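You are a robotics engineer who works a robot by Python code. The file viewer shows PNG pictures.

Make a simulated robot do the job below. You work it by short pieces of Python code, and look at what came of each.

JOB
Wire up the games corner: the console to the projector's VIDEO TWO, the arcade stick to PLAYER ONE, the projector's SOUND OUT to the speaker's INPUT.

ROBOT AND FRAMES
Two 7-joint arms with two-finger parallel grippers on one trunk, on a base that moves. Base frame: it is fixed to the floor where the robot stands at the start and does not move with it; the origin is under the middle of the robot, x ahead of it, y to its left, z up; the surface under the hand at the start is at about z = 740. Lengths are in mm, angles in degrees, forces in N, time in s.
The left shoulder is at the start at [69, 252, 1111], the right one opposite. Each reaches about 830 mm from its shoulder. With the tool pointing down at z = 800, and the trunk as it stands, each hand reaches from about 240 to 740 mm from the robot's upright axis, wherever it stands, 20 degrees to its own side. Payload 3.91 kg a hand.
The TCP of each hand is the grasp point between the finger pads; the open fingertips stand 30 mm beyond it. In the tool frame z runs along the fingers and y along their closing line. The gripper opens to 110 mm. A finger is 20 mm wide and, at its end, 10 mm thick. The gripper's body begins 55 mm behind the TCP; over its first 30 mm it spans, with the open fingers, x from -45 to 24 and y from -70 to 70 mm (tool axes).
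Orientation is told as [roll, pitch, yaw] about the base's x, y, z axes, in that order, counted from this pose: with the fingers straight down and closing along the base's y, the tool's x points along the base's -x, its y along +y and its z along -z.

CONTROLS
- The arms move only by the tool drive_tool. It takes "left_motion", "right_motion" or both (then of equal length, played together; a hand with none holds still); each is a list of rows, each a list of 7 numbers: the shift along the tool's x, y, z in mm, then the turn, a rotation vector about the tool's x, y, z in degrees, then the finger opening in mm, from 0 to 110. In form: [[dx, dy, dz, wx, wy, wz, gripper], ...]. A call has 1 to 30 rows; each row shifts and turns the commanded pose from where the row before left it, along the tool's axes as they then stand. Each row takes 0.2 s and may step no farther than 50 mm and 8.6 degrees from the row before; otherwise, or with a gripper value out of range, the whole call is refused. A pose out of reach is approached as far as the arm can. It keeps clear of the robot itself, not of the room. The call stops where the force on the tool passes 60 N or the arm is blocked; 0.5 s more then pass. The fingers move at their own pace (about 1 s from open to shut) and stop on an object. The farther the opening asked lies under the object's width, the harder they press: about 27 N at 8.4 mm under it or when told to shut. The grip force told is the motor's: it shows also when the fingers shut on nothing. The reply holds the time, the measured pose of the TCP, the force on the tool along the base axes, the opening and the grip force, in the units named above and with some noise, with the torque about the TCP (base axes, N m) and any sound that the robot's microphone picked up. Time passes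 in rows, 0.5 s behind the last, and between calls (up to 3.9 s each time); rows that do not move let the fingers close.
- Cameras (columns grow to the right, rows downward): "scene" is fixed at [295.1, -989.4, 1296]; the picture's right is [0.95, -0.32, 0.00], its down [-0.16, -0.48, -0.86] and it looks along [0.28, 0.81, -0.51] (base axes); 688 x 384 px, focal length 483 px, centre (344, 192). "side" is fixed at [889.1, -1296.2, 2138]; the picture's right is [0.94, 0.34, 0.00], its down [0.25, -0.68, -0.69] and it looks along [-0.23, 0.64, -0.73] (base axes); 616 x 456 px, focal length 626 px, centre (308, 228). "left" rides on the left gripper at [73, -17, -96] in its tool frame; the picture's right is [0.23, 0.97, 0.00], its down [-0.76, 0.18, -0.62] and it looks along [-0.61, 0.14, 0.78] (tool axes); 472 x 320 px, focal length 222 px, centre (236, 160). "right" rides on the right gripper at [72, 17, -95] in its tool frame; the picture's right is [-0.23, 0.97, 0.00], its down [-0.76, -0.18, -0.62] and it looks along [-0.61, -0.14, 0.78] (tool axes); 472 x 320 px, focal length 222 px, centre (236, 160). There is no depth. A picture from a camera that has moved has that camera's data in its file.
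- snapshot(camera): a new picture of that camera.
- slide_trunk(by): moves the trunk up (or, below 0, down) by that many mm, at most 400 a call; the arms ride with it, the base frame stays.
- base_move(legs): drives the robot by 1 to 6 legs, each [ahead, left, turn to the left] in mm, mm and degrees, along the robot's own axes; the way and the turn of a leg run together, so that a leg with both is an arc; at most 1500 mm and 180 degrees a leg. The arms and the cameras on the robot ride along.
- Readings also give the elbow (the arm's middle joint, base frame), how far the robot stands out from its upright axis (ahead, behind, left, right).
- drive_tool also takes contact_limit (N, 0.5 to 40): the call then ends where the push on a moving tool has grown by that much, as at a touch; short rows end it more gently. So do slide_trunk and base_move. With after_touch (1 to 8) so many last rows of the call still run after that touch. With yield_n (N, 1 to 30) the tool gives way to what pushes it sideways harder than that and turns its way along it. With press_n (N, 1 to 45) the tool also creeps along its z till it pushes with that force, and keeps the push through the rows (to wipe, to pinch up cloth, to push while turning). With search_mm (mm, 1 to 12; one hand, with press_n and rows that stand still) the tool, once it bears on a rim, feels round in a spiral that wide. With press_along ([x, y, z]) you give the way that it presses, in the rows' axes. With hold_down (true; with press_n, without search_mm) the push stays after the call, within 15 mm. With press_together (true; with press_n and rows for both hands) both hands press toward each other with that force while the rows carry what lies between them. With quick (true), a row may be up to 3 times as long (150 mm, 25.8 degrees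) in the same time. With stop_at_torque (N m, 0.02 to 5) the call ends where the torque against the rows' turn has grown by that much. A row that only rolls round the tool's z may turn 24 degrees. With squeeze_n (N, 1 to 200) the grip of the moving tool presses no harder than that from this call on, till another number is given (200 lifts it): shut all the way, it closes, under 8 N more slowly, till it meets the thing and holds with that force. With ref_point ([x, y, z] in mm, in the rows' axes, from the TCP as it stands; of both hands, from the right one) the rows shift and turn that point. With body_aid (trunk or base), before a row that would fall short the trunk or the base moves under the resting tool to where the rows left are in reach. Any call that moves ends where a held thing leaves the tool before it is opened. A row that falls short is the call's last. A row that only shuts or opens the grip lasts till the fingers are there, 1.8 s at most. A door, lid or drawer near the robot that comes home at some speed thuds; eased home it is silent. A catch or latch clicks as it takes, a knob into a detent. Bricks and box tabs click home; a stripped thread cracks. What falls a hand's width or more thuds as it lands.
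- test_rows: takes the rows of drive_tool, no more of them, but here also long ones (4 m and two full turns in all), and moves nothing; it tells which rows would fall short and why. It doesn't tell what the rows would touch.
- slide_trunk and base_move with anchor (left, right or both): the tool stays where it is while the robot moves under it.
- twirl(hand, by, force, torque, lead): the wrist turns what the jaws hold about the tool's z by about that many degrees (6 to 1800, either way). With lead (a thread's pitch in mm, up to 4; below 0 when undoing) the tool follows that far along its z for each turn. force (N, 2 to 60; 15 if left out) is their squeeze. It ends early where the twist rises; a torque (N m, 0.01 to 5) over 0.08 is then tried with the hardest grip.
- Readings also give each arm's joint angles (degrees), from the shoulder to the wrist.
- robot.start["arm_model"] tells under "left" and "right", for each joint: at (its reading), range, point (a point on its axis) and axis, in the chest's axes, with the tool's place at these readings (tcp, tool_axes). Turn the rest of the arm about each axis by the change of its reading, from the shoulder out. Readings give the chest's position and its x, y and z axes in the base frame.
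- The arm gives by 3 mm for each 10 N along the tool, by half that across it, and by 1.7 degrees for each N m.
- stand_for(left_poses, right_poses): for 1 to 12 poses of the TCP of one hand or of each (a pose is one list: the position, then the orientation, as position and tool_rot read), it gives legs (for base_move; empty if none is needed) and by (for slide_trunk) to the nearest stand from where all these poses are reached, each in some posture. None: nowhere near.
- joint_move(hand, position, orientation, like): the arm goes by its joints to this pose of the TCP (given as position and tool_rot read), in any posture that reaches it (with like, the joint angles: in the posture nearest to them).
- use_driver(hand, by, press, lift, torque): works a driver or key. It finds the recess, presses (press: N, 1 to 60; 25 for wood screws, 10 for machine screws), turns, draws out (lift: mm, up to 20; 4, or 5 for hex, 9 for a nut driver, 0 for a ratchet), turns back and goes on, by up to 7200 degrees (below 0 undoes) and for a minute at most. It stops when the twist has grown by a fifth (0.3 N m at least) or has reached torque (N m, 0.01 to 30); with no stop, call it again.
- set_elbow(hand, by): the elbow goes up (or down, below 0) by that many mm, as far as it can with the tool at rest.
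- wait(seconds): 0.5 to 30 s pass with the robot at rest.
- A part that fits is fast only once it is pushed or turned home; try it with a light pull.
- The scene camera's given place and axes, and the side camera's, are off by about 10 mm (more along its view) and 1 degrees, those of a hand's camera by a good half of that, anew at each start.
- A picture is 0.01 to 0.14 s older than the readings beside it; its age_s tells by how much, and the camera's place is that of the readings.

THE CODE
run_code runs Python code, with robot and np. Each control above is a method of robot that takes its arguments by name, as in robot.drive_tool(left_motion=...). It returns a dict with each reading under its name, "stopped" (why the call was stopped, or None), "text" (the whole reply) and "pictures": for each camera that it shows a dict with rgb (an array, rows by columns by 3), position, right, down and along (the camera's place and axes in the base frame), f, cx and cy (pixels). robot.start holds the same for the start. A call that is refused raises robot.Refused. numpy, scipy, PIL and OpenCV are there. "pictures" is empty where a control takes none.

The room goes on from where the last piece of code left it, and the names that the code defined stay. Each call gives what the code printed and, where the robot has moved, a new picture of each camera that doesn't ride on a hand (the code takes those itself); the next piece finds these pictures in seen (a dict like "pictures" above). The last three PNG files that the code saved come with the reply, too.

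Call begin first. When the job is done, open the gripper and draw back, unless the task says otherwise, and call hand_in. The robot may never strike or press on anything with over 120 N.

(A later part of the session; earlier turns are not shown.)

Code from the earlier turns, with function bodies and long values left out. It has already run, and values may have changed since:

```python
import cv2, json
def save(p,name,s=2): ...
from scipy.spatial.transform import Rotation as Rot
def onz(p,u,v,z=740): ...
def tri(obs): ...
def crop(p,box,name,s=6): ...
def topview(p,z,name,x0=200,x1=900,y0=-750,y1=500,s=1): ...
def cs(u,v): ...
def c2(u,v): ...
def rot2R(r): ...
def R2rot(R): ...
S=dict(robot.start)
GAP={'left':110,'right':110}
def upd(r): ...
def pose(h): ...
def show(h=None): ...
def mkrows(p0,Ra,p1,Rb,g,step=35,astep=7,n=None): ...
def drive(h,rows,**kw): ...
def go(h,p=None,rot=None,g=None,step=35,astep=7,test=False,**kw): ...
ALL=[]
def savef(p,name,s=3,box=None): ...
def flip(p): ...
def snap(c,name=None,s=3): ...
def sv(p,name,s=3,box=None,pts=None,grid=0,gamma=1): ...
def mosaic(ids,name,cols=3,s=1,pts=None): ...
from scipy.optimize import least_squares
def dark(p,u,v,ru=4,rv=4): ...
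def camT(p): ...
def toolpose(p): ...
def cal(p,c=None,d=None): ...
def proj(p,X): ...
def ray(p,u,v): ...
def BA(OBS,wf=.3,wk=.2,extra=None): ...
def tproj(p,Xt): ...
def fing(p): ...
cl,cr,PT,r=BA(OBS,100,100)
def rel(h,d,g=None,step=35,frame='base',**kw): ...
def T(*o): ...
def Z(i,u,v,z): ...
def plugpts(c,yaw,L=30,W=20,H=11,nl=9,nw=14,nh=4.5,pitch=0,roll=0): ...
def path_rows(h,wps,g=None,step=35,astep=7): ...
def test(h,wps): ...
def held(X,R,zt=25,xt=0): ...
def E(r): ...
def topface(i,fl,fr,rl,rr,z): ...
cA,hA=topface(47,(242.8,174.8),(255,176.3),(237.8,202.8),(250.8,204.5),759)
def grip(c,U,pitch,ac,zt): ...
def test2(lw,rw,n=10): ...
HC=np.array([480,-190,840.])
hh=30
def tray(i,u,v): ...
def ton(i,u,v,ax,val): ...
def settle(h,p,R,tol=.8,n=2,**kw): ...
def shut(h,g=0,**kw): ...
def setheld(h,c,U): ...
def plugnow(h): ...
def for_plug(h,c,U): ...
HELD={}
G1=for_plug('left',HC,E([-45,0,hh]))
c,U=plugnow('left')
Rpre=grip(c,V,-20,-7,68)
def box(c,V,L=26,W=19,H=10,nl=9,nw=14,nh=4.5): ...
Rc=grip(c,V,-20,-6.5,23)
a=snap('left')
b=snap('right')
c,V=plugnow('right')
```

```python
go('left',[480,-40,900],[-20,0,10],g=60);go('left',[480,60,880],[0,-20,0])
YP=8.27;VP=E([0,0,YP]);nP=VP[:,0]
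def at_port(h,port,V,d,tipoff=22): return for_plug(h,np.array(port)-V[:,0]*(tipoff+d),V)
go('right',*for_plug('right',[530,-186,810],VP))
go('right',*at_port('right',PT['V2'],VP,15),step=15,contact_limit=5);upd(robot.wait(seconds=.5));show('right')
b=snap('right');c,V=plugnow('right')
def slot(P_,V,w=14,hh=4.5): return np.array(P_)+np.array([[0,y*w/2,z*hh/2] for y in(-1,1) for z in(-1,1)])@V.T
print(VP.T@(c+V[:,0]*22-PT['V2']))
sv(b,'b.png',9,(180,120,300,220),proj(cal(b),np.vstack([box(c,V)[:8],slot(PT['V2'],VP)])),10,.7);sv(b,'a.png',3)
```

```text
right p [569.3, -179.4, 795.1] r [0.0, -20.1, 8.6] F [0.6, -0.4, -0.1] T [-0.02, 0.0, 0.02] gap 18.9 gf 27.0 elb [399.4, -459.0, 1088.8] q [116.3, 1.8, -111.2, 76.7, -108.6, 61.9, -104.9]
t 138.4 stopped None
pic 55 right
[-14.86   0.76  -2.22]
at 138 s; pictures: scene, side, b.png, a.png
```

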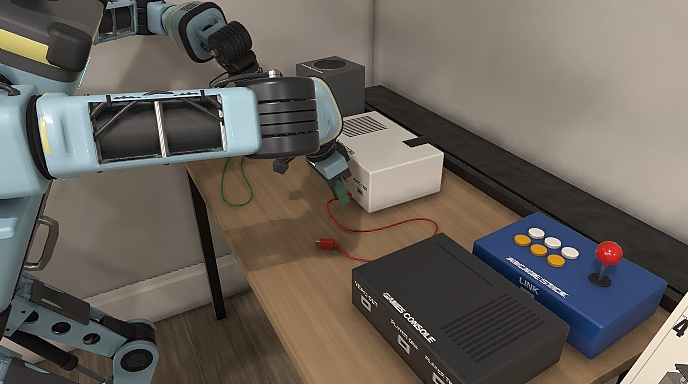

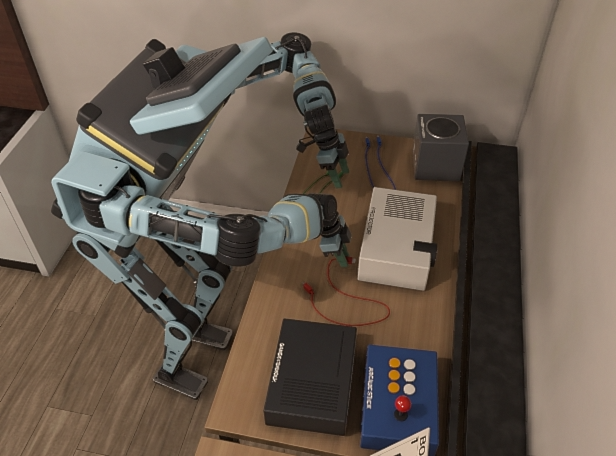

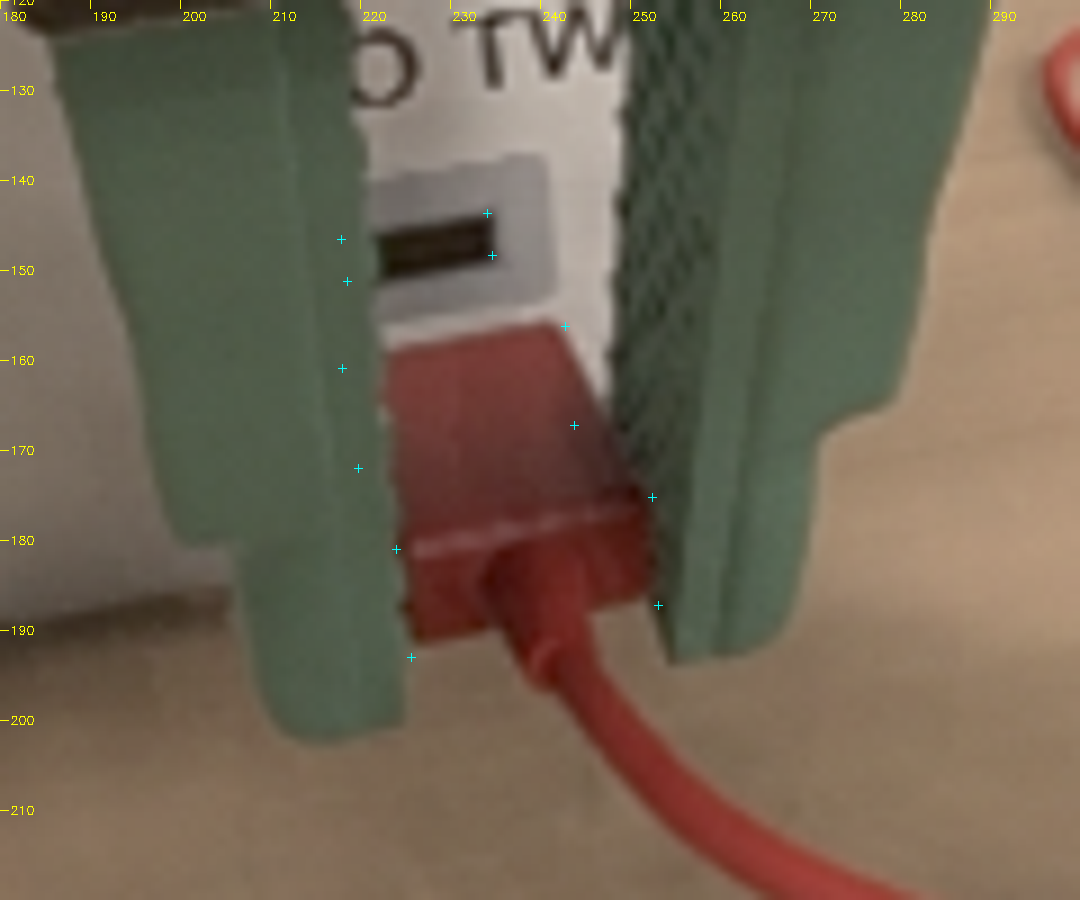

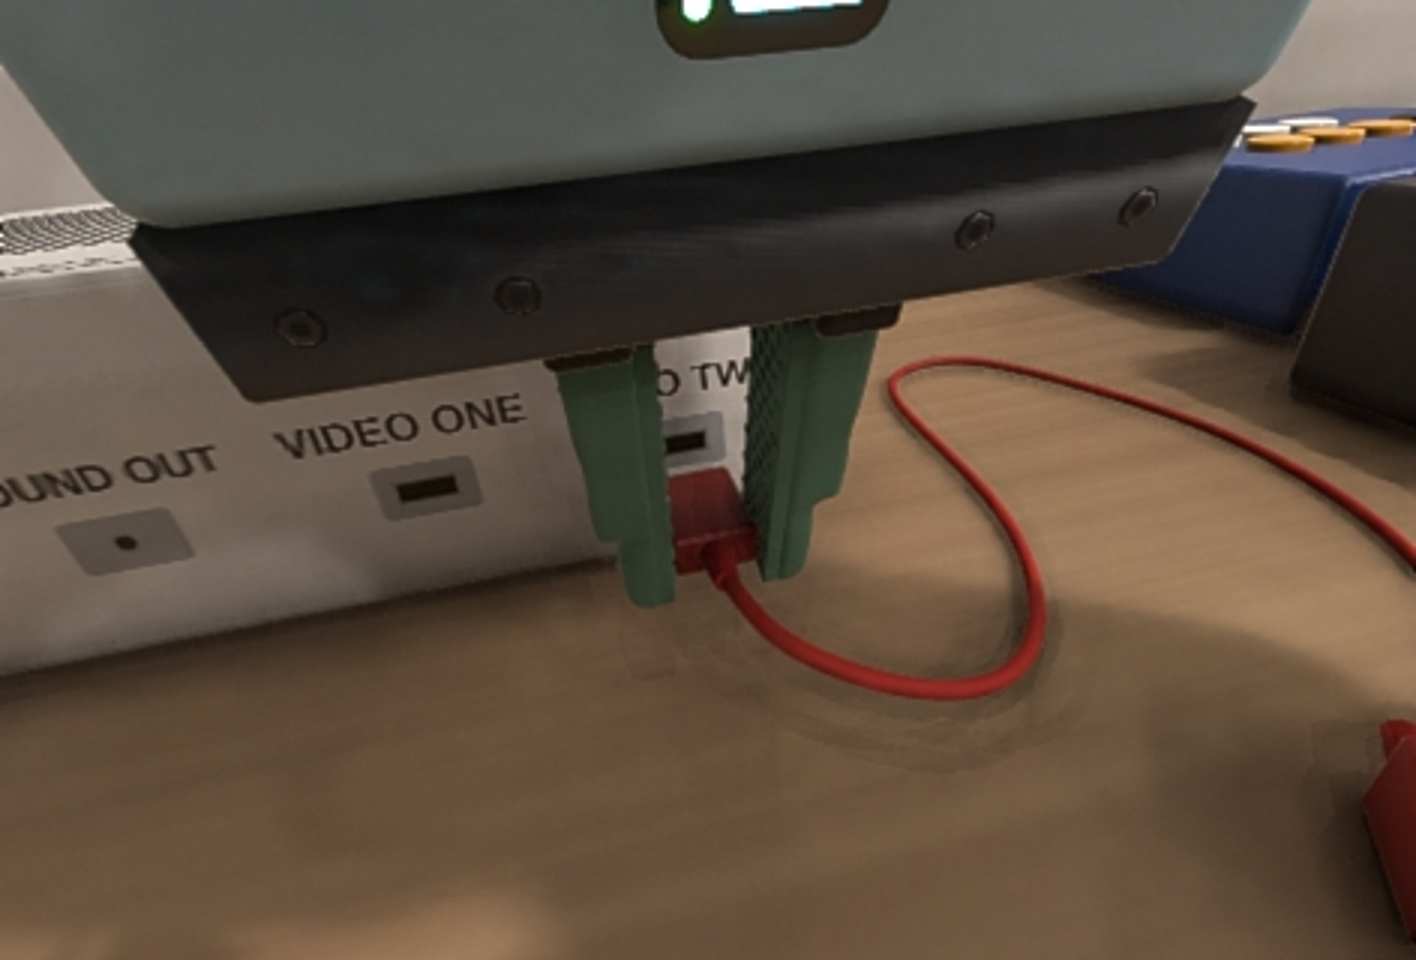

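```python
def plug_in_pic(p):
    c=cal(p);h=p['cam'];return c['tp']+c['tR']@HELD[h][0],c['tR']@HELD[h][1]
def tiperr(h,port,V,tipoff=22):
    upd(robot.wait(seconds=.5));p=snap(h);c,U=plug_in_pic(p);e=V.T@(c+U[:,0]*tipoff-port)
    print('tip err',e,'ang',Rot.from_matrix(V.T@U).as_rotvec(degrees=True));return e,p
e,p=tiperr('right',PT['V2'],VP)
rel('right',VP@np.array([8,-e[1],-e[2]]));e,p=tiperr('right',PT['V2'],VP)
rel('right',VP@np.array([3,-.6*e[1],-.6*e[2]]));e,p=tiperr('right',PT['V2'],VP)
r=rel('right',nP*(-e[0]+10),step=.7,contact_limit=8);print(r['text']);e,p=tiperr('right',PT['V2'],VP);show('right')
sv(p,'b.png',9,(180,120,300,220),proj(cal(p),slot(PT['V2'],VP)),10,.7)
```

```text
pic 56 right
tip err [-14.42   0.88  -1.42] ang [-0.07 -0.09  0.29]
pic 57 right
tip err [-5.82  0.33  0.3 ] ang [0.21 0.21 0.19]
pic 58 right
tip err [-4.99  0.32  1.42] ang [0.18 0.21 0.19]
STOP: stopped in row 17 (right hand): the force on the tool changed by as much as was asked; the commanded pose now lies on the row's line, as far along as the tool got
t: 144.8
left_position: [481.2, 59.8, 879.4]
left_tool_rot: [-0.1, -20.0, 0.1]
left_contact_force: [0.1, -0.1, 0.1]
left_torque: [-0.02, -0.01, -0.04]
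left_finger_gap: 60.0
left_gripper_force: 0.0
left_joint angles: [112.3, 63.7, -92.4, 124.6, -115.3, 75.6, -115.4]
left_elbow: [241.9, 312.3, 1089.8]
right_position: [587.0, -177.8, 797.5]
right_tool_rot: [0.1, -19.3, 8.3]
right_contact_force: [-1.9, -2.5, -0.1]
right_torque: [-0.06, 0.04, -0.1]
right_finger_gap: 18.9
right_gripper_force: 27.2
right_joint angles: [115.5, 0.3, -110.2, 70.8, -105.9, 61.9, -109.9]
right_elbow: [401.2, -450.5, 1080.0]
right joints allow a turn about the tool's z of: [310.0, -60.0]
trunk travel left (down, up): [-375.0, 139.0]
robot x, y, heading: [-2.6, -228.4, -0.0]
stands out: [612.0, 300.0, 603.0, 315.0]
chest position: [51.5, -224.0, 1121.1]
chest axes: [[0.8753, -0.0013, -0.4836], [0.0016, 1.0, 0.0002], [0.4836, -0.0009, 0.8753]]
stopped in row 17 (right hand): the force on the tool changed by as much as was asked; the commanded pose now lies on the row's line, as far along as the tool got
pic 59 right
tip err [2.73 0.22 0.62] ang [0.11 0.17 0.27]
right p [586.9, -178.0, 797.1] r [0.2, -19.9, 8.5] F [-1.9, -2.0, -0.1] T [-0.05, 0.05, -0.06] gap 18.9 gf 26.6 elb [401.6, -450.0, 1081.9] q [115.6, 0.5, -110.4, 71.6, -106.7, 61.4, -109.3]
t 145.3 stopped None
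at 145 s; pictures: scene, side, b.png
```

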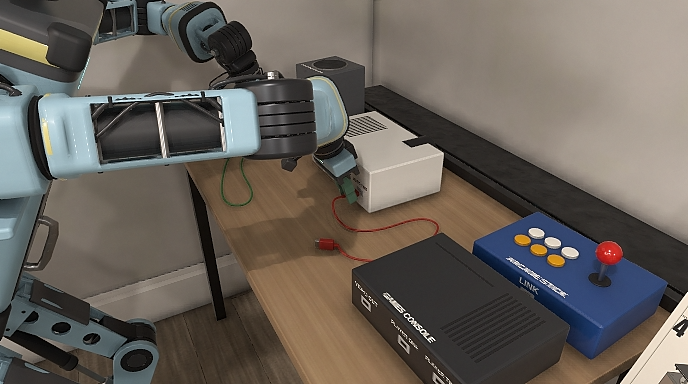

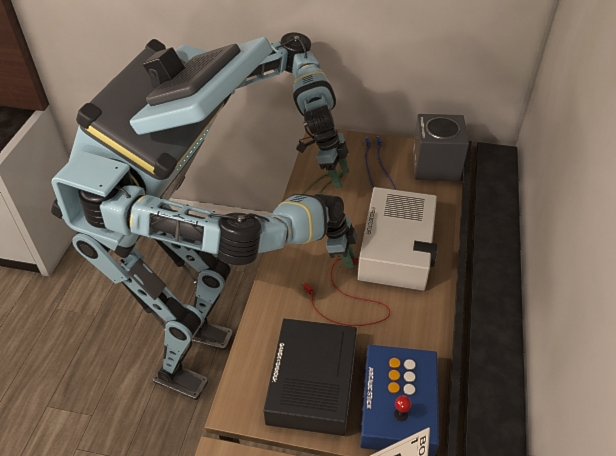

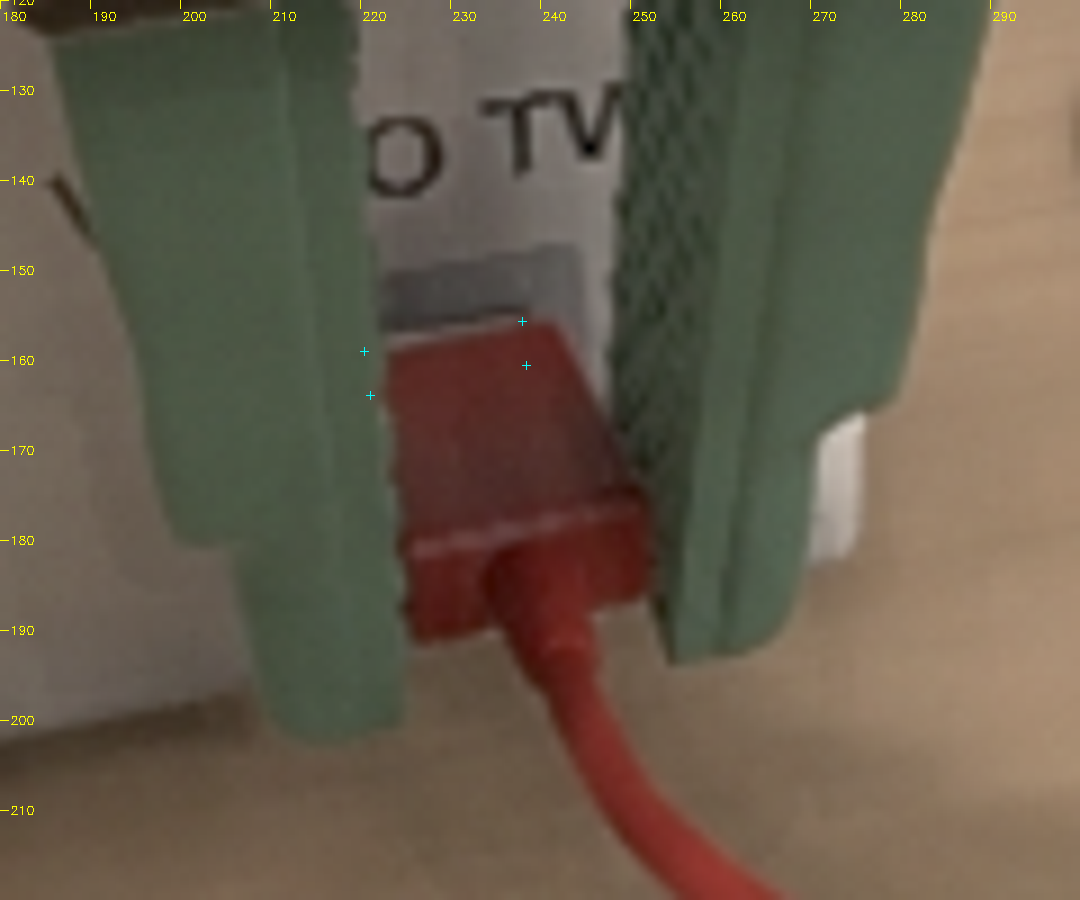

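```python
def push(h,port,V,n=12,fmax=22,ds=1.,tipoff=22):
    for i in range(n):
        p0,Ra=pose(h);d=Ra.T@V[:,0]*ds
        r=drive(h,[[*map(float,d),0,0,0,GAP[h]]]+[[0,0,0,0,0,0,GAP[h]]]*2)
        c,U=plugnow(h);e=V.T@(c+U[:,0]*tipoff-port);F=V.T@np.array(S[h+'_contact_force'])
        snd=[l for l in r['text'].split('\n') if 'sound' in l.lower() or 'click' in l.lower() or 'hear' in l.lower()]
        print(i,'e',e,'F',F,'T',V.T@np.array(S[h+'_torque']),snd)
        if -F[0]*np.sign(ds)>fmax or r['stopped'] or np.linalg.norm(F[1:])>15: break
push('right',PT['V2'],VP,n=10,fmax=18)
e,p=tiperr('right',PT['V2'],VP)
sv(p,'b.png',9,(180,120,300,220),proj(cal(p),slot(PT['V2'],VP)),10,.7)
```

```text
0 e [ 2.64 -0.44 -0.41] F [-3.46 -2.23  0.1 ] T [-0.03  0.08 -0.07] []
1 e [ 2.64 -0.44 -0.31] F [-4.08 -1.63  0.  ] T [-0.05  0.08 -0.09] []
2 e [ 2.71 -0.41 -0.38] F [-7.86 -4.01  0.9 ] T [-0.04  0.12 -0.08] []
3 e [ 3.08 -0.4  -0.34] F [-8.32 -3.03  0.8 ] T [-0.06  0.13 -0.1 ] []
4 e [ 3.5  -1.   -0.37] F [-9.21 -2.2   0.  ] T [-0.    0.18 -0.08] []
5 e [ 3.71 -0.93 -0.37] F [-10.56  -3.11   1.4 ] T [-0.05  0.19 -0.09] []
6 e [ 4.83 -0.46 -0.3 ] F [-10.42  -0.81  -0.4 ] T [-0.05  0.22 -0.04] []
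7 e [ 6.14 -1.16  0.  ] F [-9.04 -1.72 -0.8 ] T [-0.05  0.22 -0.03] []
8 e [7.63 0.1  0.  ] F [-9.55 -1.74  0.1 ] T [-0.06  0.21 -0.05] ['heard: snap']
9 e [8.09 0.18 0.07] F [-9.31 -1.48  0.  ] T [-0.02  0.23 -0.08] []
pic 60 right
tip err [7.82 0.27 0.05] ang [0.1  0.71 0.41]
at 153 s; pictures: scene, side, b.png
```

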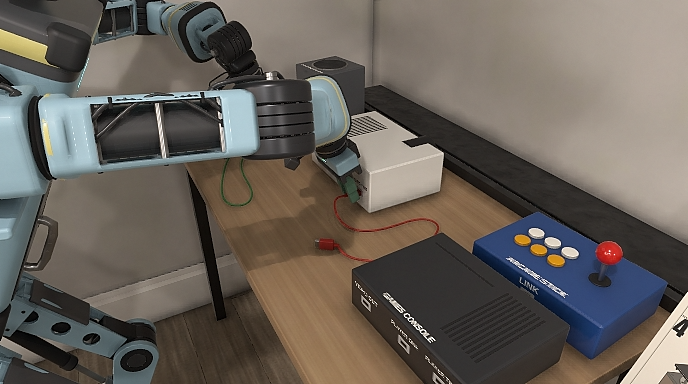

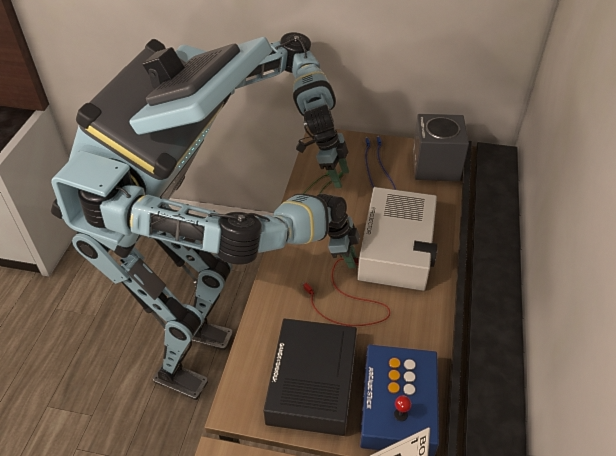

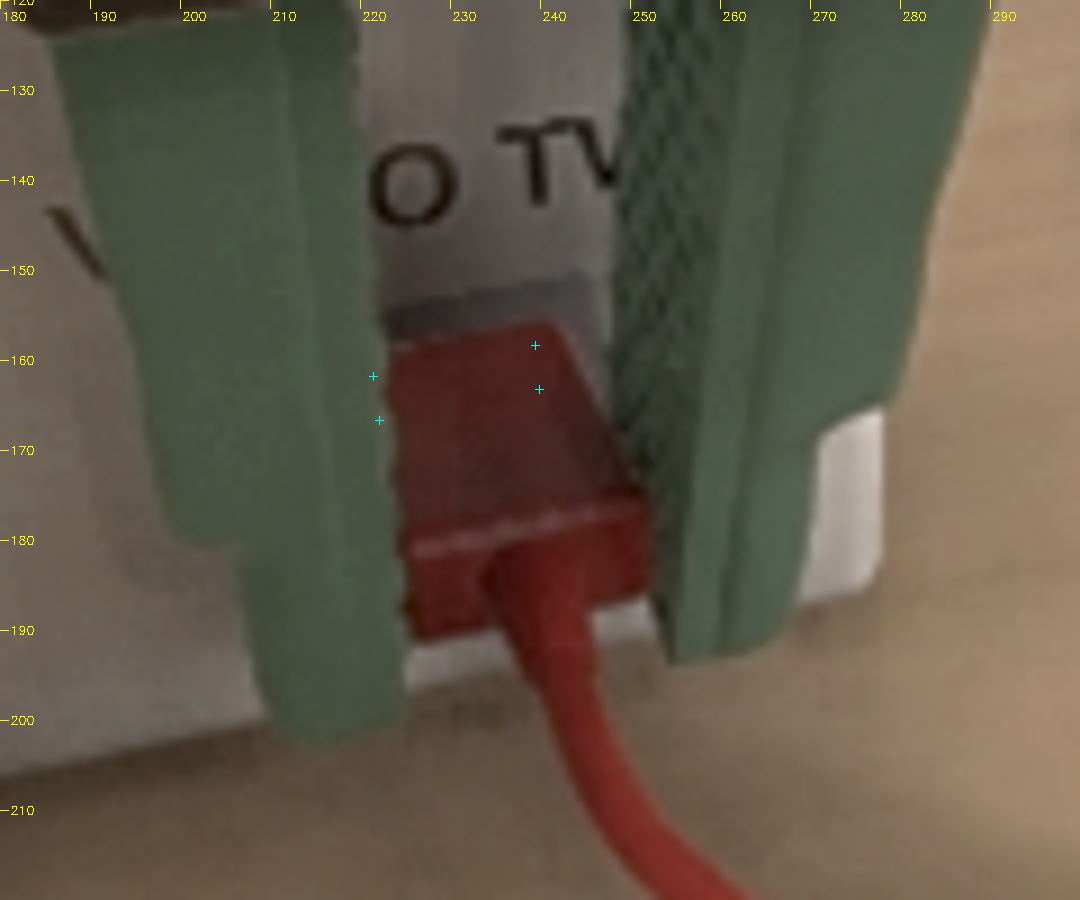

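```python
push('right',PT['V2'],VP,n=4,fmax=14,ds=.8)
e,p=tiperr('right',PT['V2'],VP)
def chk(p,names):
    c=cal(p)
    for k in names:
        q=proj(c,PT[k]);big=k[0] in 'VP' and k!='PH';print(k,q,np.array(dark(p,*q,14 if big else 5,7 if big else 4))-q)
chk(p,['V1','SO'])
print('back')
push('right',PT['V2'],VP,n=9,fmax=3,ds=-.8)
```

```text
0 e [ 7.84  0.11 -0.9 ] F [-10.68  -1.88  -0.3 ] T [-0.03  0.22 -0.08] []
1 e [ 7.94  0.18 -0.86] F [-13.49  -3.09  -0.6 ] T [-0.07  0.3  -0.13] []
2 e [ 7.94  0.18 -0.86] F [-14.32  -2.57  -0.1 ] T [-0.04  0.32 -0.13] []
pic 61 right
tip err [8.01 0.66 0.02] ang [-0.    0.95  0.22]
V1 [138.15 180.34] [-0.76 -0.1 ]
SO [ 24.84 201.93] [-0.97 -0.07]
back
0 e [ 7.97  0.11 -0.8 ] F [-13.26  -3.63   1.4 ] T [-0.08  0.24 -0.15] []
1 e [ 7.97  0.23 -0.8 ] F [-9.81 -2.11  0.  ] T [-0.02  0.25 -0.1 ] []
2 e [ 7.98  0.13 -0.8 ] F [-8.45 -2.51  0.7 ] T [-0.04  0.16 -0.15] []
3 e [ 7.98  0.13 -0.8 ] F [-7.8 -2.2  0.4] T [-0.07  0.24 -0.15] []
4 e [ 7.91  0.18 -0.83] F [-7.21 -2.99 -0.2 ] T [-0.03  0.2  -0.15] []
5 e [ 8.05  0.18 -0.78] F [-4.22 -1.91  0.1 ] T [-0.04  0.13 -0.1 ] []
6 e [ 7.98  0.13 -0.81] F [-1.86 -1.65 -0.2 ] T [-0.03  0.15 -0.12] []
7 e [ 8.    0.15 -0.75] F [-0.62  0.6   0.8 ] T [ 0.    0.09 -0.04] []
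8 e [ 7.97  0.24 -0.72] F [ 1.55 -0.43 -0.2 ] T [-0.02  0.02 -0.11] []
at 162 s; pictures: scene, side
```

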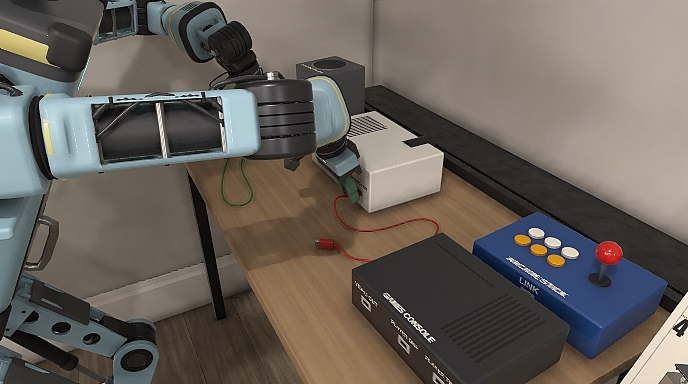

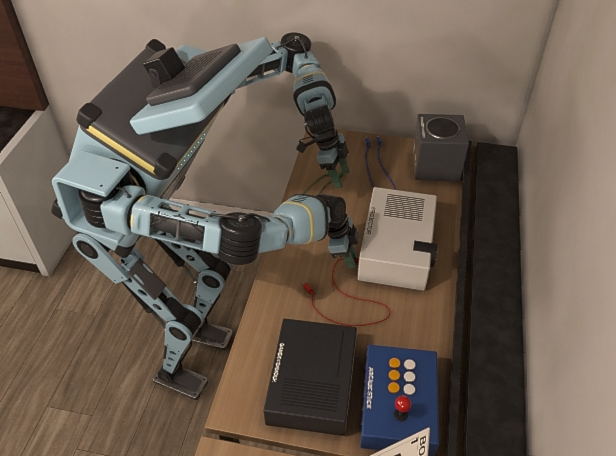

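```python
push('right',PT['V2'],VP,n=2,fmax=3,ds=-.8)
push('right',PT['V2'],VP,n=4,fmax=2,ds=1)
shut('right',32);rel('right',[0,0,-40],frame='tool',step=8)
go('right',[570,-205,835],[0,-10,35],g=60);upd(robot.wait(seconds=.5));a=snap('right')
go('right',[520,-290,830],[0,0,-21],g=60);upd(robot.wait(seconds=.5));b=snap('right')
sv(a,'a.png',6,(150,110,350,260),None,10,.7);sv(b,'b.png',6,(150,130,350,280),None,10,.7)
```

```text
0 e [ 7.86  0.21 -0.72] F [5.84 0.57 0.1 ] T [ 0.02 -0.02 -0.02] []
0 e [ 7.92  0.26 -0.68] F [ 2.19 -0.22 -0.6 ] T [-0.01 -0.02 -0.05] []
1 e [ 7.85  0.33 -0.71] F [0.57 0.42 0.1 ] T [-0.01  0.12 -0.05] []
2 e [ 7.86  0.23 -0.7 ] F [-3.21 -1.25 -0.1 ] T [-0.01  0.18 -0.06] []
right gap 32.2 gf 0.0
pic 62 right
pic 63 right
at 173 s; pictures: scene, side, a.png, b.png
```

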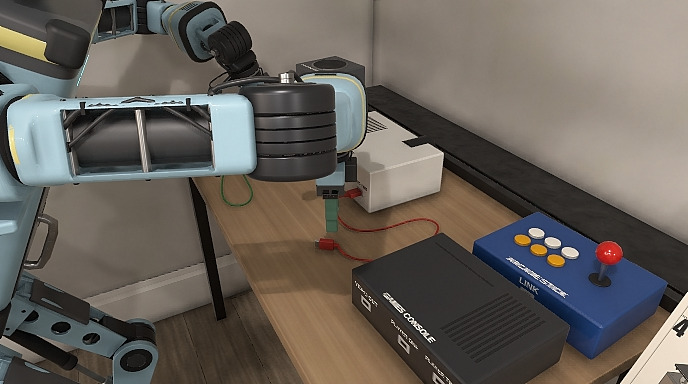

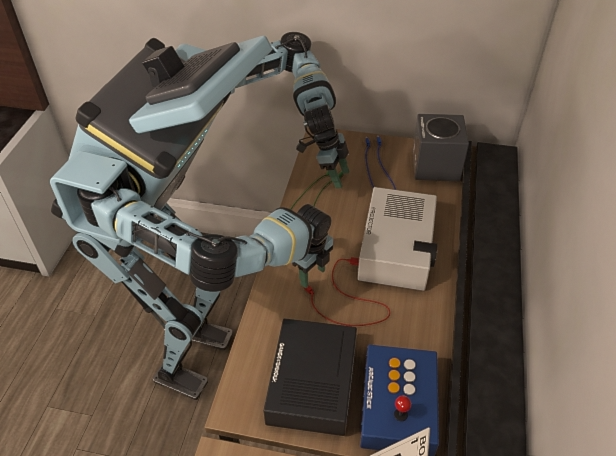

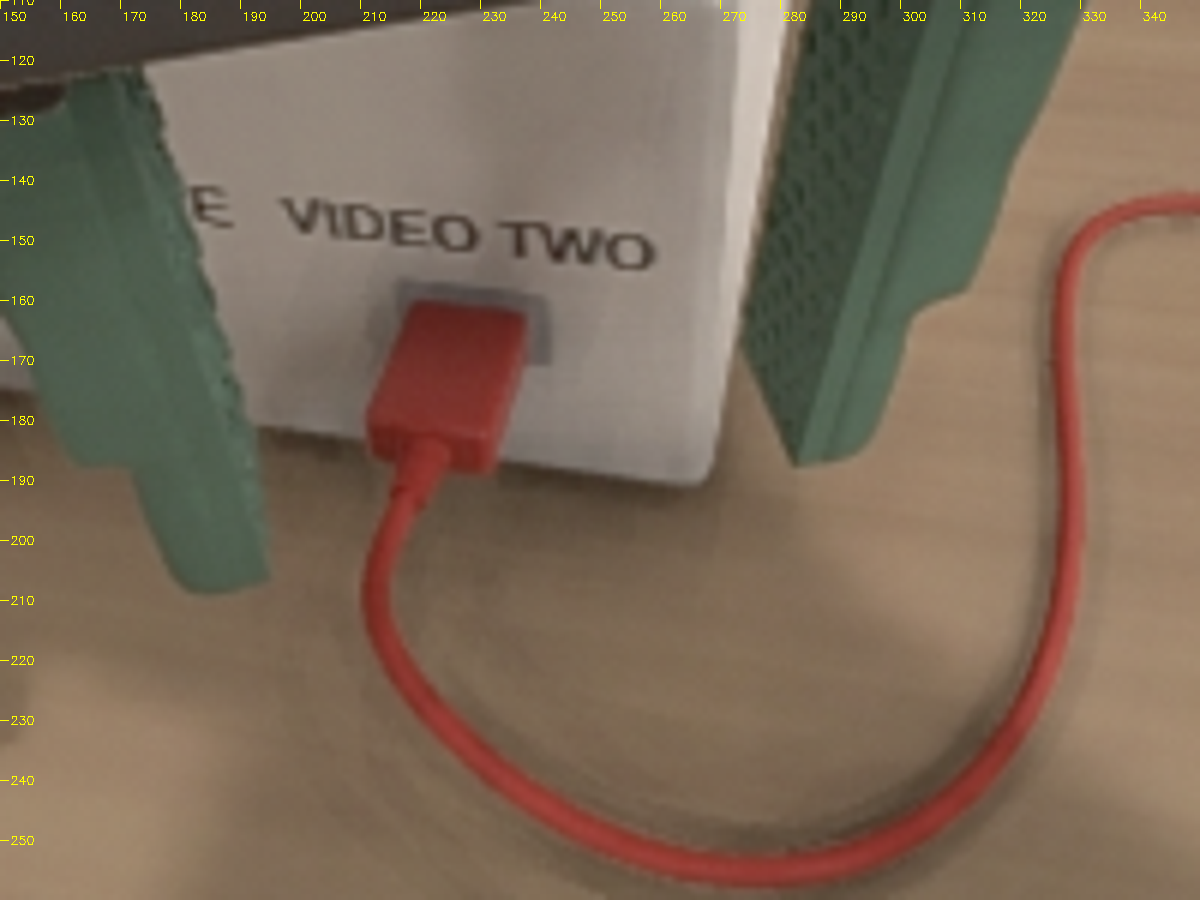

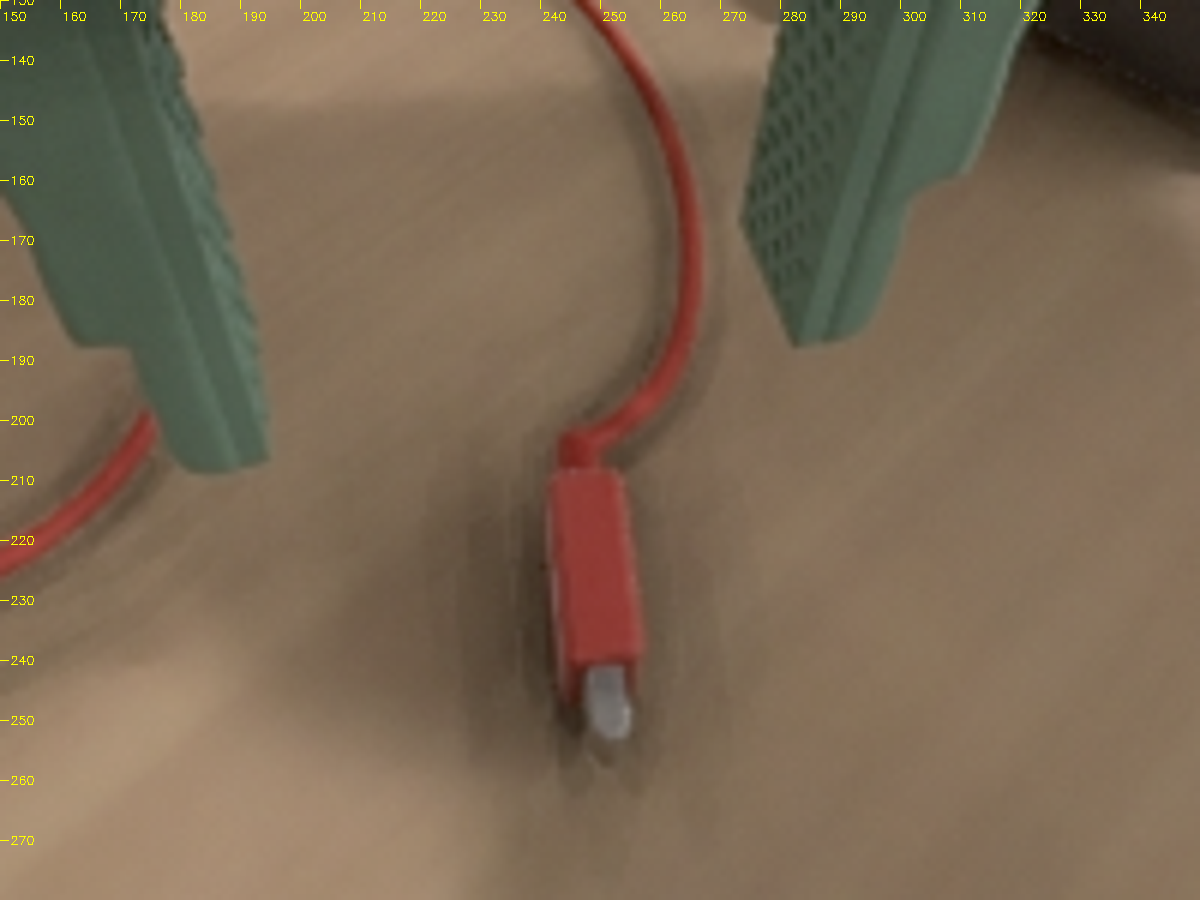

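```python
cB,hB=topface(63,(257.3,238),(243.6,239.5),(254,207.5),(241.5,208.3),759);cB[2]=749.5
go('right',[450,-400,860],[0,-20,0],g=110)
ids=[]
for p_,r_ in [([450,-500,815],[0,-35,12]),([460,-480,830],[0,-20,-25]),([465,-590,830],[0,-25,40]),([480,-580,820],[0,-30,12])]:
    go('right',p_,r_,contact_limit=None);upd(robot.wait(seconds=.5));ids.append(snap('right')['id'])
go('right',[480,-540,900],[0,-20,12])
for p_,r_ in [([720,-520,880],[0,0,12]),([700,-440,880],[0,0,-50])]:
    go('right',p_,r_);upd(robot.wait(seconds=.5));ids.append(snap('right')['id']);show('right')
mosaic(ids,'a.png',3);sv(ALL[ids[-2]],'b.png',3,gamma=.7);sv(ALL[ids[-1]],'c.png',3,gamma=.7)
```

```text
c [ 508.6  -291.27  759.  ] h 148.4 L 26.8 W 11.0 10.9
pic 64 right
pic 65 right
pic 66 right
pic 67 right
pic 68 right
right p [683.9, -523.7, 883.5] r [0.3, -2.7, 11.7] F [0.4, -1.6, 0.1] T [-0.02, 0.03, -0.01] gap 110.4 gf 0.0 elb [377.0, -602.6, 1113.1] q [118.7, 26.7, -100.9, 46.5, -82.5, 79.5, -172.5]
t 187.2 stopped None
pic 69 right
right p [700.1, -440.8, 878.5] r [0.4, -0.2, -50.0] F [-0.4, -0.1, 0.0] T [-0.01, 0.01, -0.02] gap 110.4 gf 0.0 elb [400.0, -511.2, 1103.9] q [117.1, 11.1, -101.0, 30.5, -81.1, 82.7, -111.2]
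t 190.0 stopped None
at 190 s; pictures: scene, side, a.png, b.png, c.png
```

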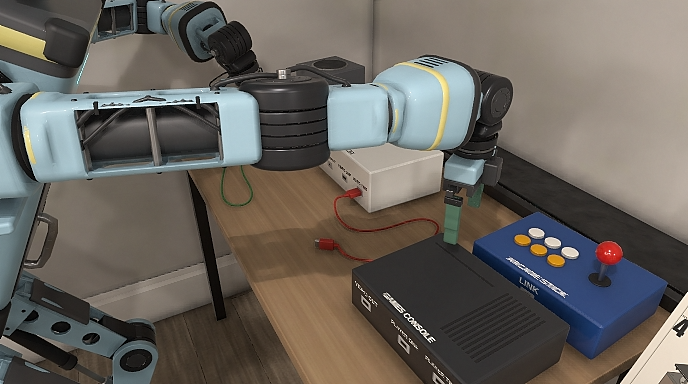

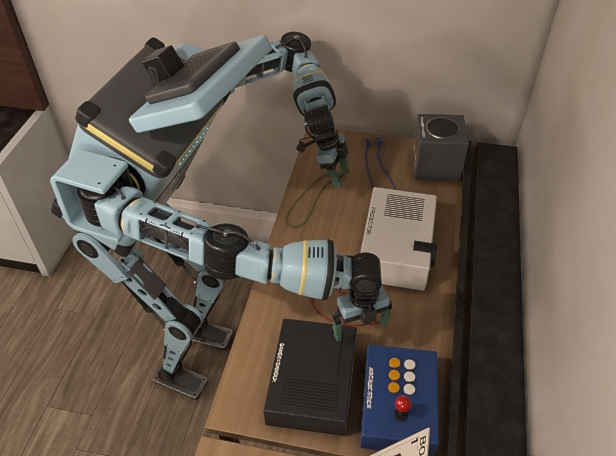

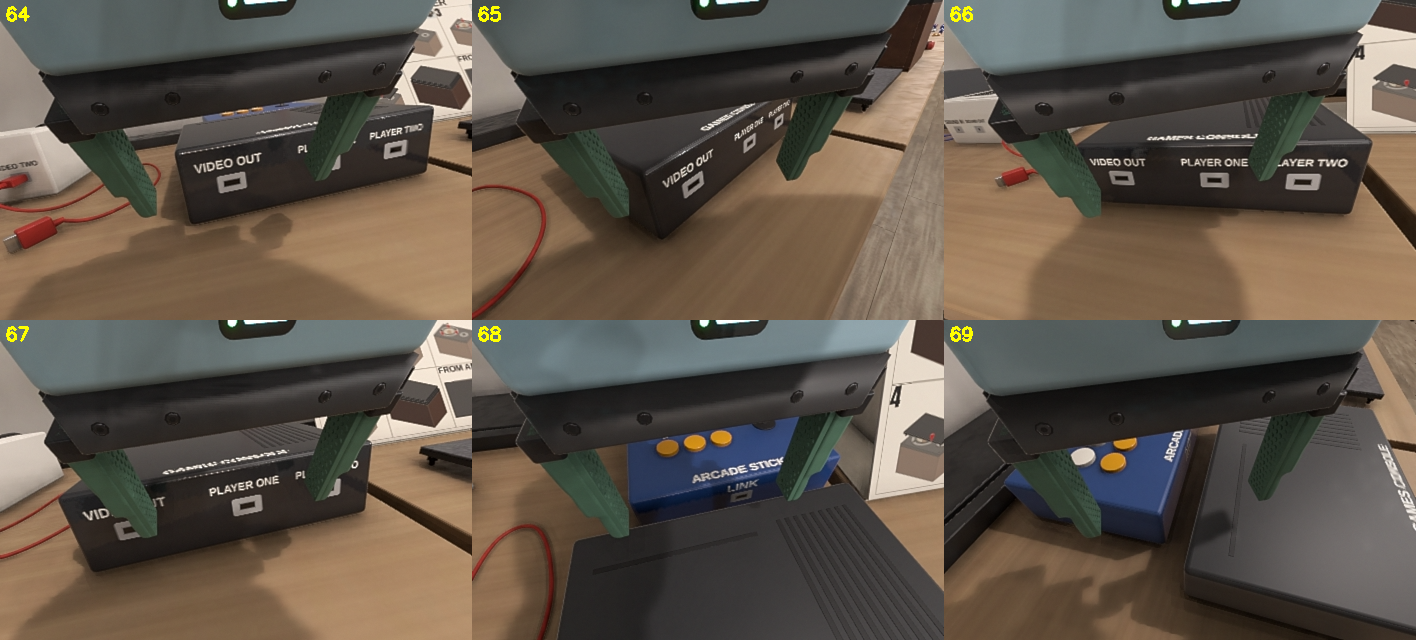

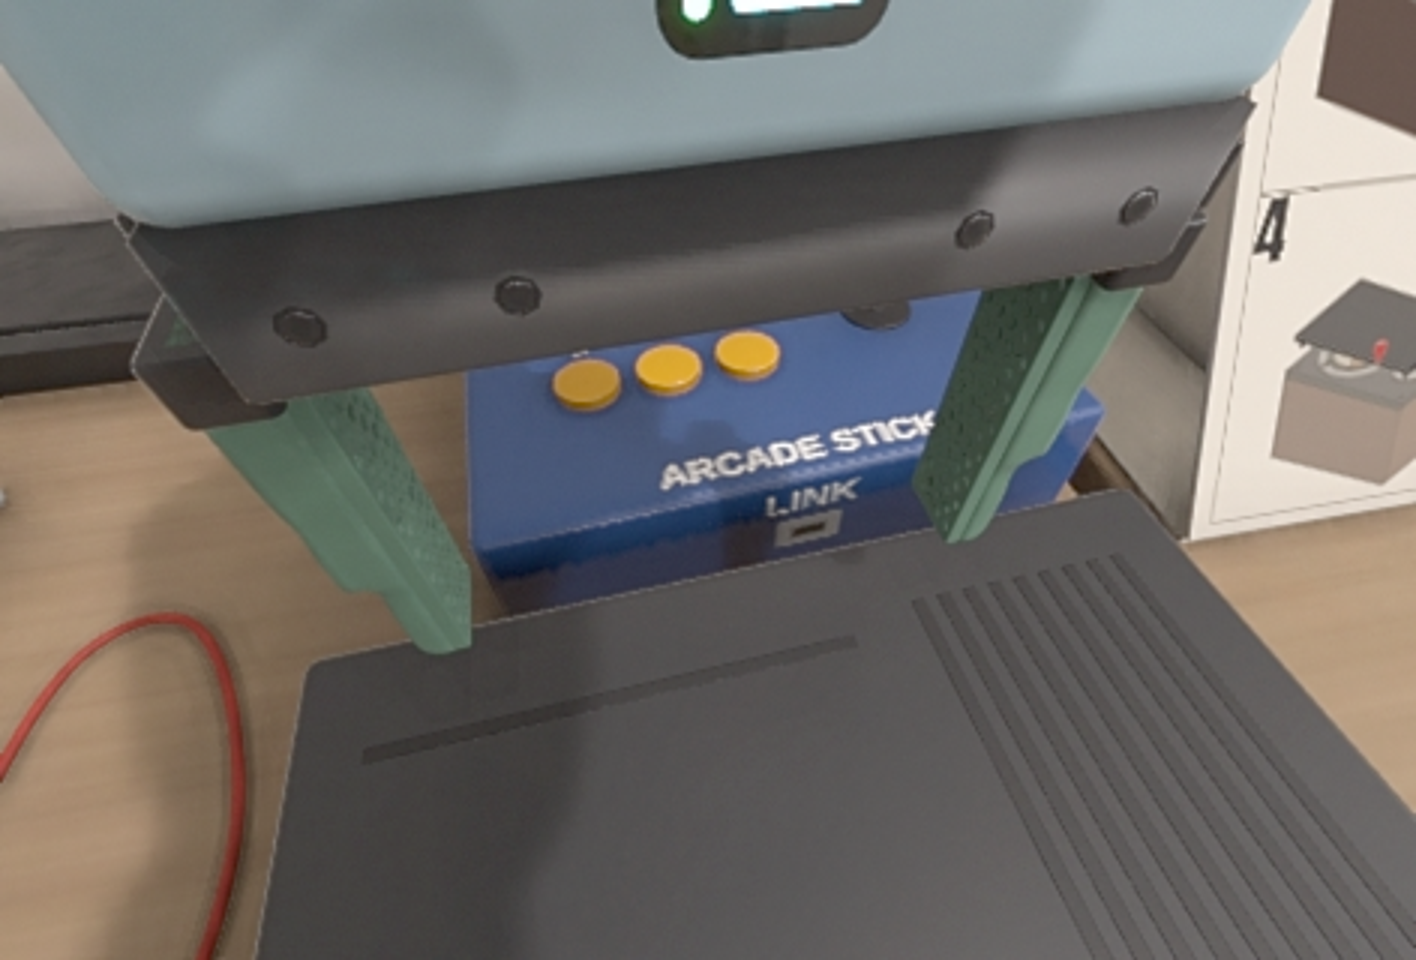

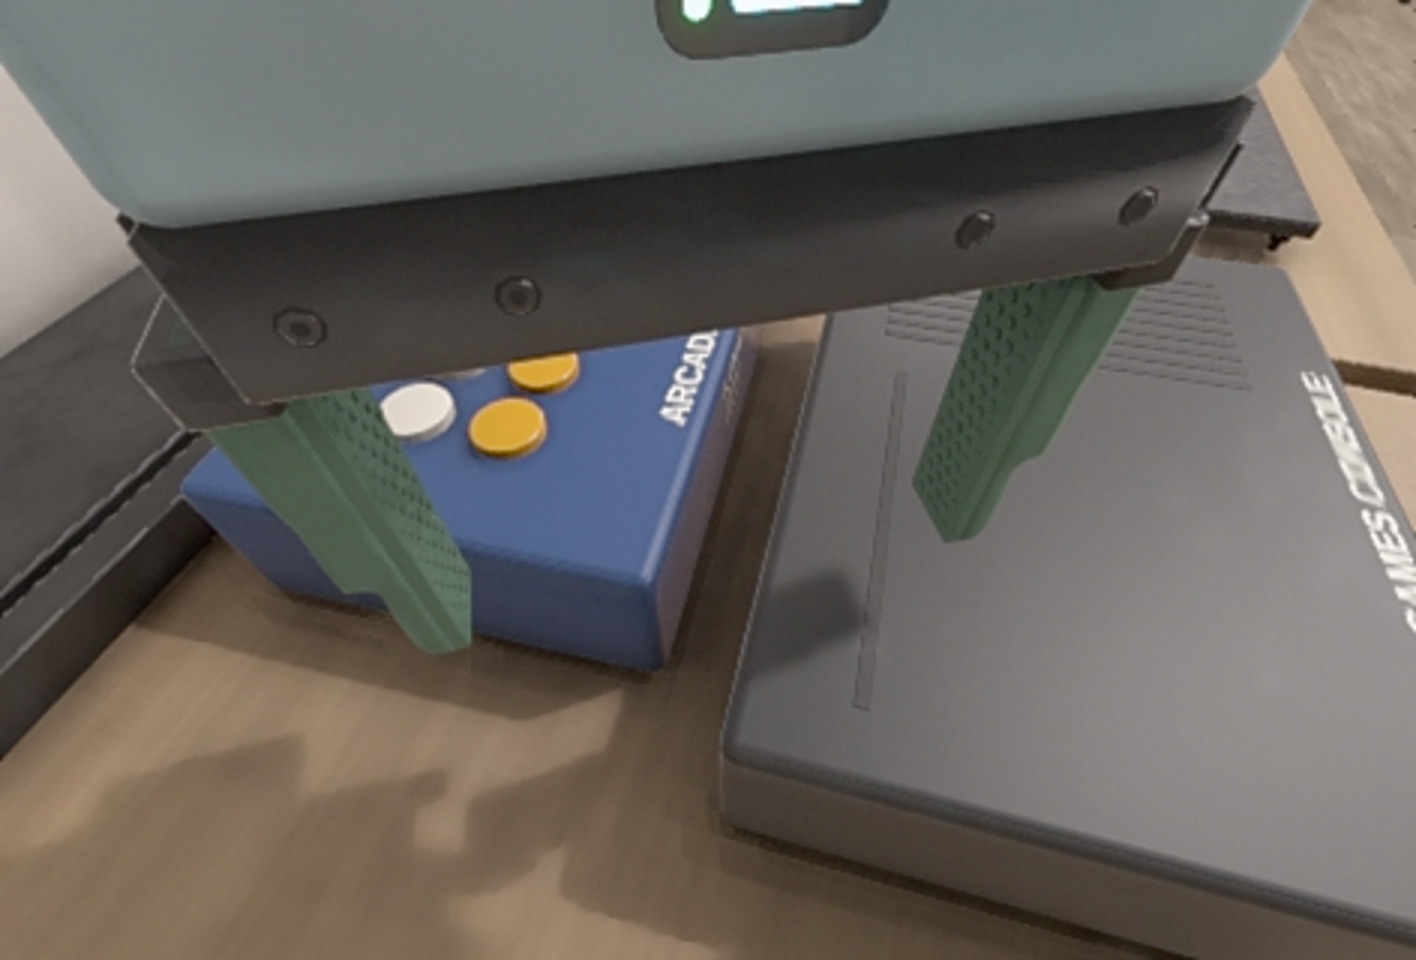

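```python
def plate(p,u,v,r=20):
    g=p['rgb'].astype(float).mean(2);u0,v0=int(u-r),int(v-r);w=g[v0:v0+2*r,u0:u0+2*r]
    s=4;W=cv2.resize(w,None,fx=s,fy=s,interpolation=cv2.INTER_CUBIC)
    c=W[int((v-v0-5)*s):int((v-v0+5)*s),int((u-u0-7)*s):int((u-u0+7)*s)]
    th=(np.percentile(c,85)+np.percentile(c,5))/2
    n,lab,st,ce=cv2.connectedComponentsWithStats((W<th).astype(np.uint8))
    k=min(range(1,n),key=lambda k:np.hypot(*(ce[k]/s-[u-u0,v-v0]))+1000*(st[k,4]>200*s*s))
    return u0+(ce[k][0]+.5)/s,v0+(ce[k][1]+.5)/s
man2={1:dict(VO=(192.5,190),P1=(281.5,171)),64:dict(VO=(231.5,182),P2=(395,149)),65:dict(VO=(221,185),P1=(277,143),P2=(307,121)),66:dict(VO=(177.5,178),P1=(270.5,180),P2=(359,182)),67:dict(P1=(247,185)),
29:dict(VO=(386,196)),37:dict(VO=(386,196))}
O2=[(i,k,*plate(ALL[i],*uv)) for i,d in man2.items() for k,uv in d.items()]
def BAp(O):
    keys=sorted({o[1] for o in O});ims=sorted({o[0] for o in O});nk=len(keys)
    X0=[tri([(cal(ALL[i]),u,v) for i,k,u,v in O if k==kk])[0] for kk in keys]
    def res(x):
        X=dict(zip(keys,x[:3*nk].reshape(-1,3)));D=x[3*nk:].reshape(-1,6);cc={i:cal(ALL[i],None,D[j]) for j,i in enumerate(ims)}
        return np.r_[np.ravel([(proj(cc[i],X[k])-[u,v])/.25 for i,k,u,v in O]),(D/[.5,.5,.5,.1,.1,.1]).ravel()]
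    s=least_squares(res,np.r_[np.ravel(X0),np.zeros(6*len(ims))],loss='soft_l1',f_scale=2);print('cost',s.cost,np.abs(res(s.x)).max())
    return dict(zip(keys,s.x[:3*nk].reshape(-1,3)))
Q=BAp(O2);print(Q);PT.update(Q)
d=Q['P2']-Q['VO'];YC=np.degrees(np.arctan2(d[0],-d[1]));print('console yaw',YC)
print('cons BL top');cBL=T((68,308/3,662/3),(69,724/3,750/3))
print('stick FL top');sFL=T((68,474/3,553/3),(69,654/3,582/3))
print('cons BR top',Z(68,1127/3,489/3,cBL[2]),'stick FR top',Z(68,1105/3,410/3,sFL[2]),'stick BL',Z(69,182/3,490/3,sFL[2]))
print('bottoms',Z(69,663/3,672/3,741),Z(69,724/3,825/3,741),Z(69,290/3,596/3,741),'table back',Z(69,0,760/3,740),Z(69,215/3,535/3,740))
print('link');T((68,809/3,528/3),(69,729/3,410/3))
print('cons front', Z(64,192,223,741),Z(64,425,171,741),Z(67,93,251,741),Z(67,364,191,741))
```

```text
cost 1.1391399189663085 0.8395855948549359
{'P1': array([ 525.55, -584.05,  777.87]), 'P2': array([ 540.56, -657.42,  777.95]), 'VO': array([ 506.51, -490.97,  777.88])}
console yaw 11.558517619705187
cons BL top
[ 682.4  -411.26  815.82] [ 0.4 -0.7  0.5  0.7]
stick FL top
[ 722.33 -447.24  809.63] [ 0.4 -1.1  0.8  1.1]
cons BR top [ 731.94 -659.61  815.82] stick FR top [ 775.89 -673.84  809.63] stick BL [ 883.83 -409.29  809.63]
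bottoms [ 725.69 -447.97  741.  ] [ 682.18 -410.68  741.  ] [ 880.62 -408.75  741.  ] table back [ 922.24 -315.88  740.  ] [ 936.68 -416.26  740.  ]
link
[ 753.54 -562.1   769.1 ] [-0.6  1.9 -0.9 -1.5]
cons front [ 507.49 -446.18  741.  ] [ 561.48 -705.99  741.  ] [ 505.   -444.53  741.  ] [ 555.86 -701.21  741.  ]
at 190 s; pictures: none, as the robot has not moved
```

```python
_go=go
def go(h,p=None,rot=None,g=None,step=35,astep=7,**kw):
    r=_go(h,p,rot,g,step,astep,**kw)
    if not kw.get('test') and not r['stopped']:
        pp,R=pose(h)
        ep=0 if p is None else np.linalg.norm(pp-p);er=0 if rot is None else np.degrees(Rot.from_matrix(R.T@(rot if np.shape(rot)==(3,3) else rot2R(rot))).magnitude())
        if ep>5 or er>2.5: show(h);raise RuntimeError(f'fell short {ep:.1f} mm {er:.1f} deg')
    return r
go('right',[560,-330,900],[0,0,-100],g=30)
G0=grip(cB,E([0,0,hB]),20,13.5,25);print(G0[0],R2rot(G0[1]))
go('right',G0[0]+[0,0,60],G0[1]);show('right')
HC=np.array([450,-320,860.]);hh=-15
G1=grip(HC,E([45,0,hh]),20,14,25.5);Rc=grip(HC,E([-45,0,hh]),-20,-7,23);Rpre=grip(HC,E([-45,0,hh]),-20,-7,70)
VC=E([0,0,YC]);Fin=grip(PT['VO']-VC[:,0]*14,VC,-20,-7,23)
mid=(np.array([460,-300,850.]),rot2R([0,10,-110]))
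test2([pose('left'),pose('left'),Rpre,Rc,Fin],[mid,G1,G1,G1,(np.array([350,-700,950.]),G1[1])],6)
upd(robot.wait(seconds=.5));a=snap('right');sv(a,'a.png',6,(150,130,350,280),proj(cal(a),box(cB,E([90,0,hB]))),10,.7)
```

```text
[ 489.81 -279.72  772.99] [  0.    20.   148.42]
right p [493.3, -281.4, 834.3] r [0.3, 19.9, 148.5] F [0.4, -0.1, 0.3] T [0.02, -0.04, -0.03] gap 29.6 gf 0.2 elb [393.8, -533.7, 1112.8] q [119.7, 15.3, -109.5, 102.6, -110.5, 81.6, 123.2]
t 196.0 stopped None
left hand would fall short: row 29, 30 (row 29: the arm would meet the robot's body; short by 25.0 mm and 6.0 degrees; no clear posture reaches the last pose from here; it does with the base 141.0 mm ahead and -141.0 to the left; with body_aid the robot looks for a place from which the rows are in reach)
pic 70 right
at 196 s; pictures: scene, side, a.png
```

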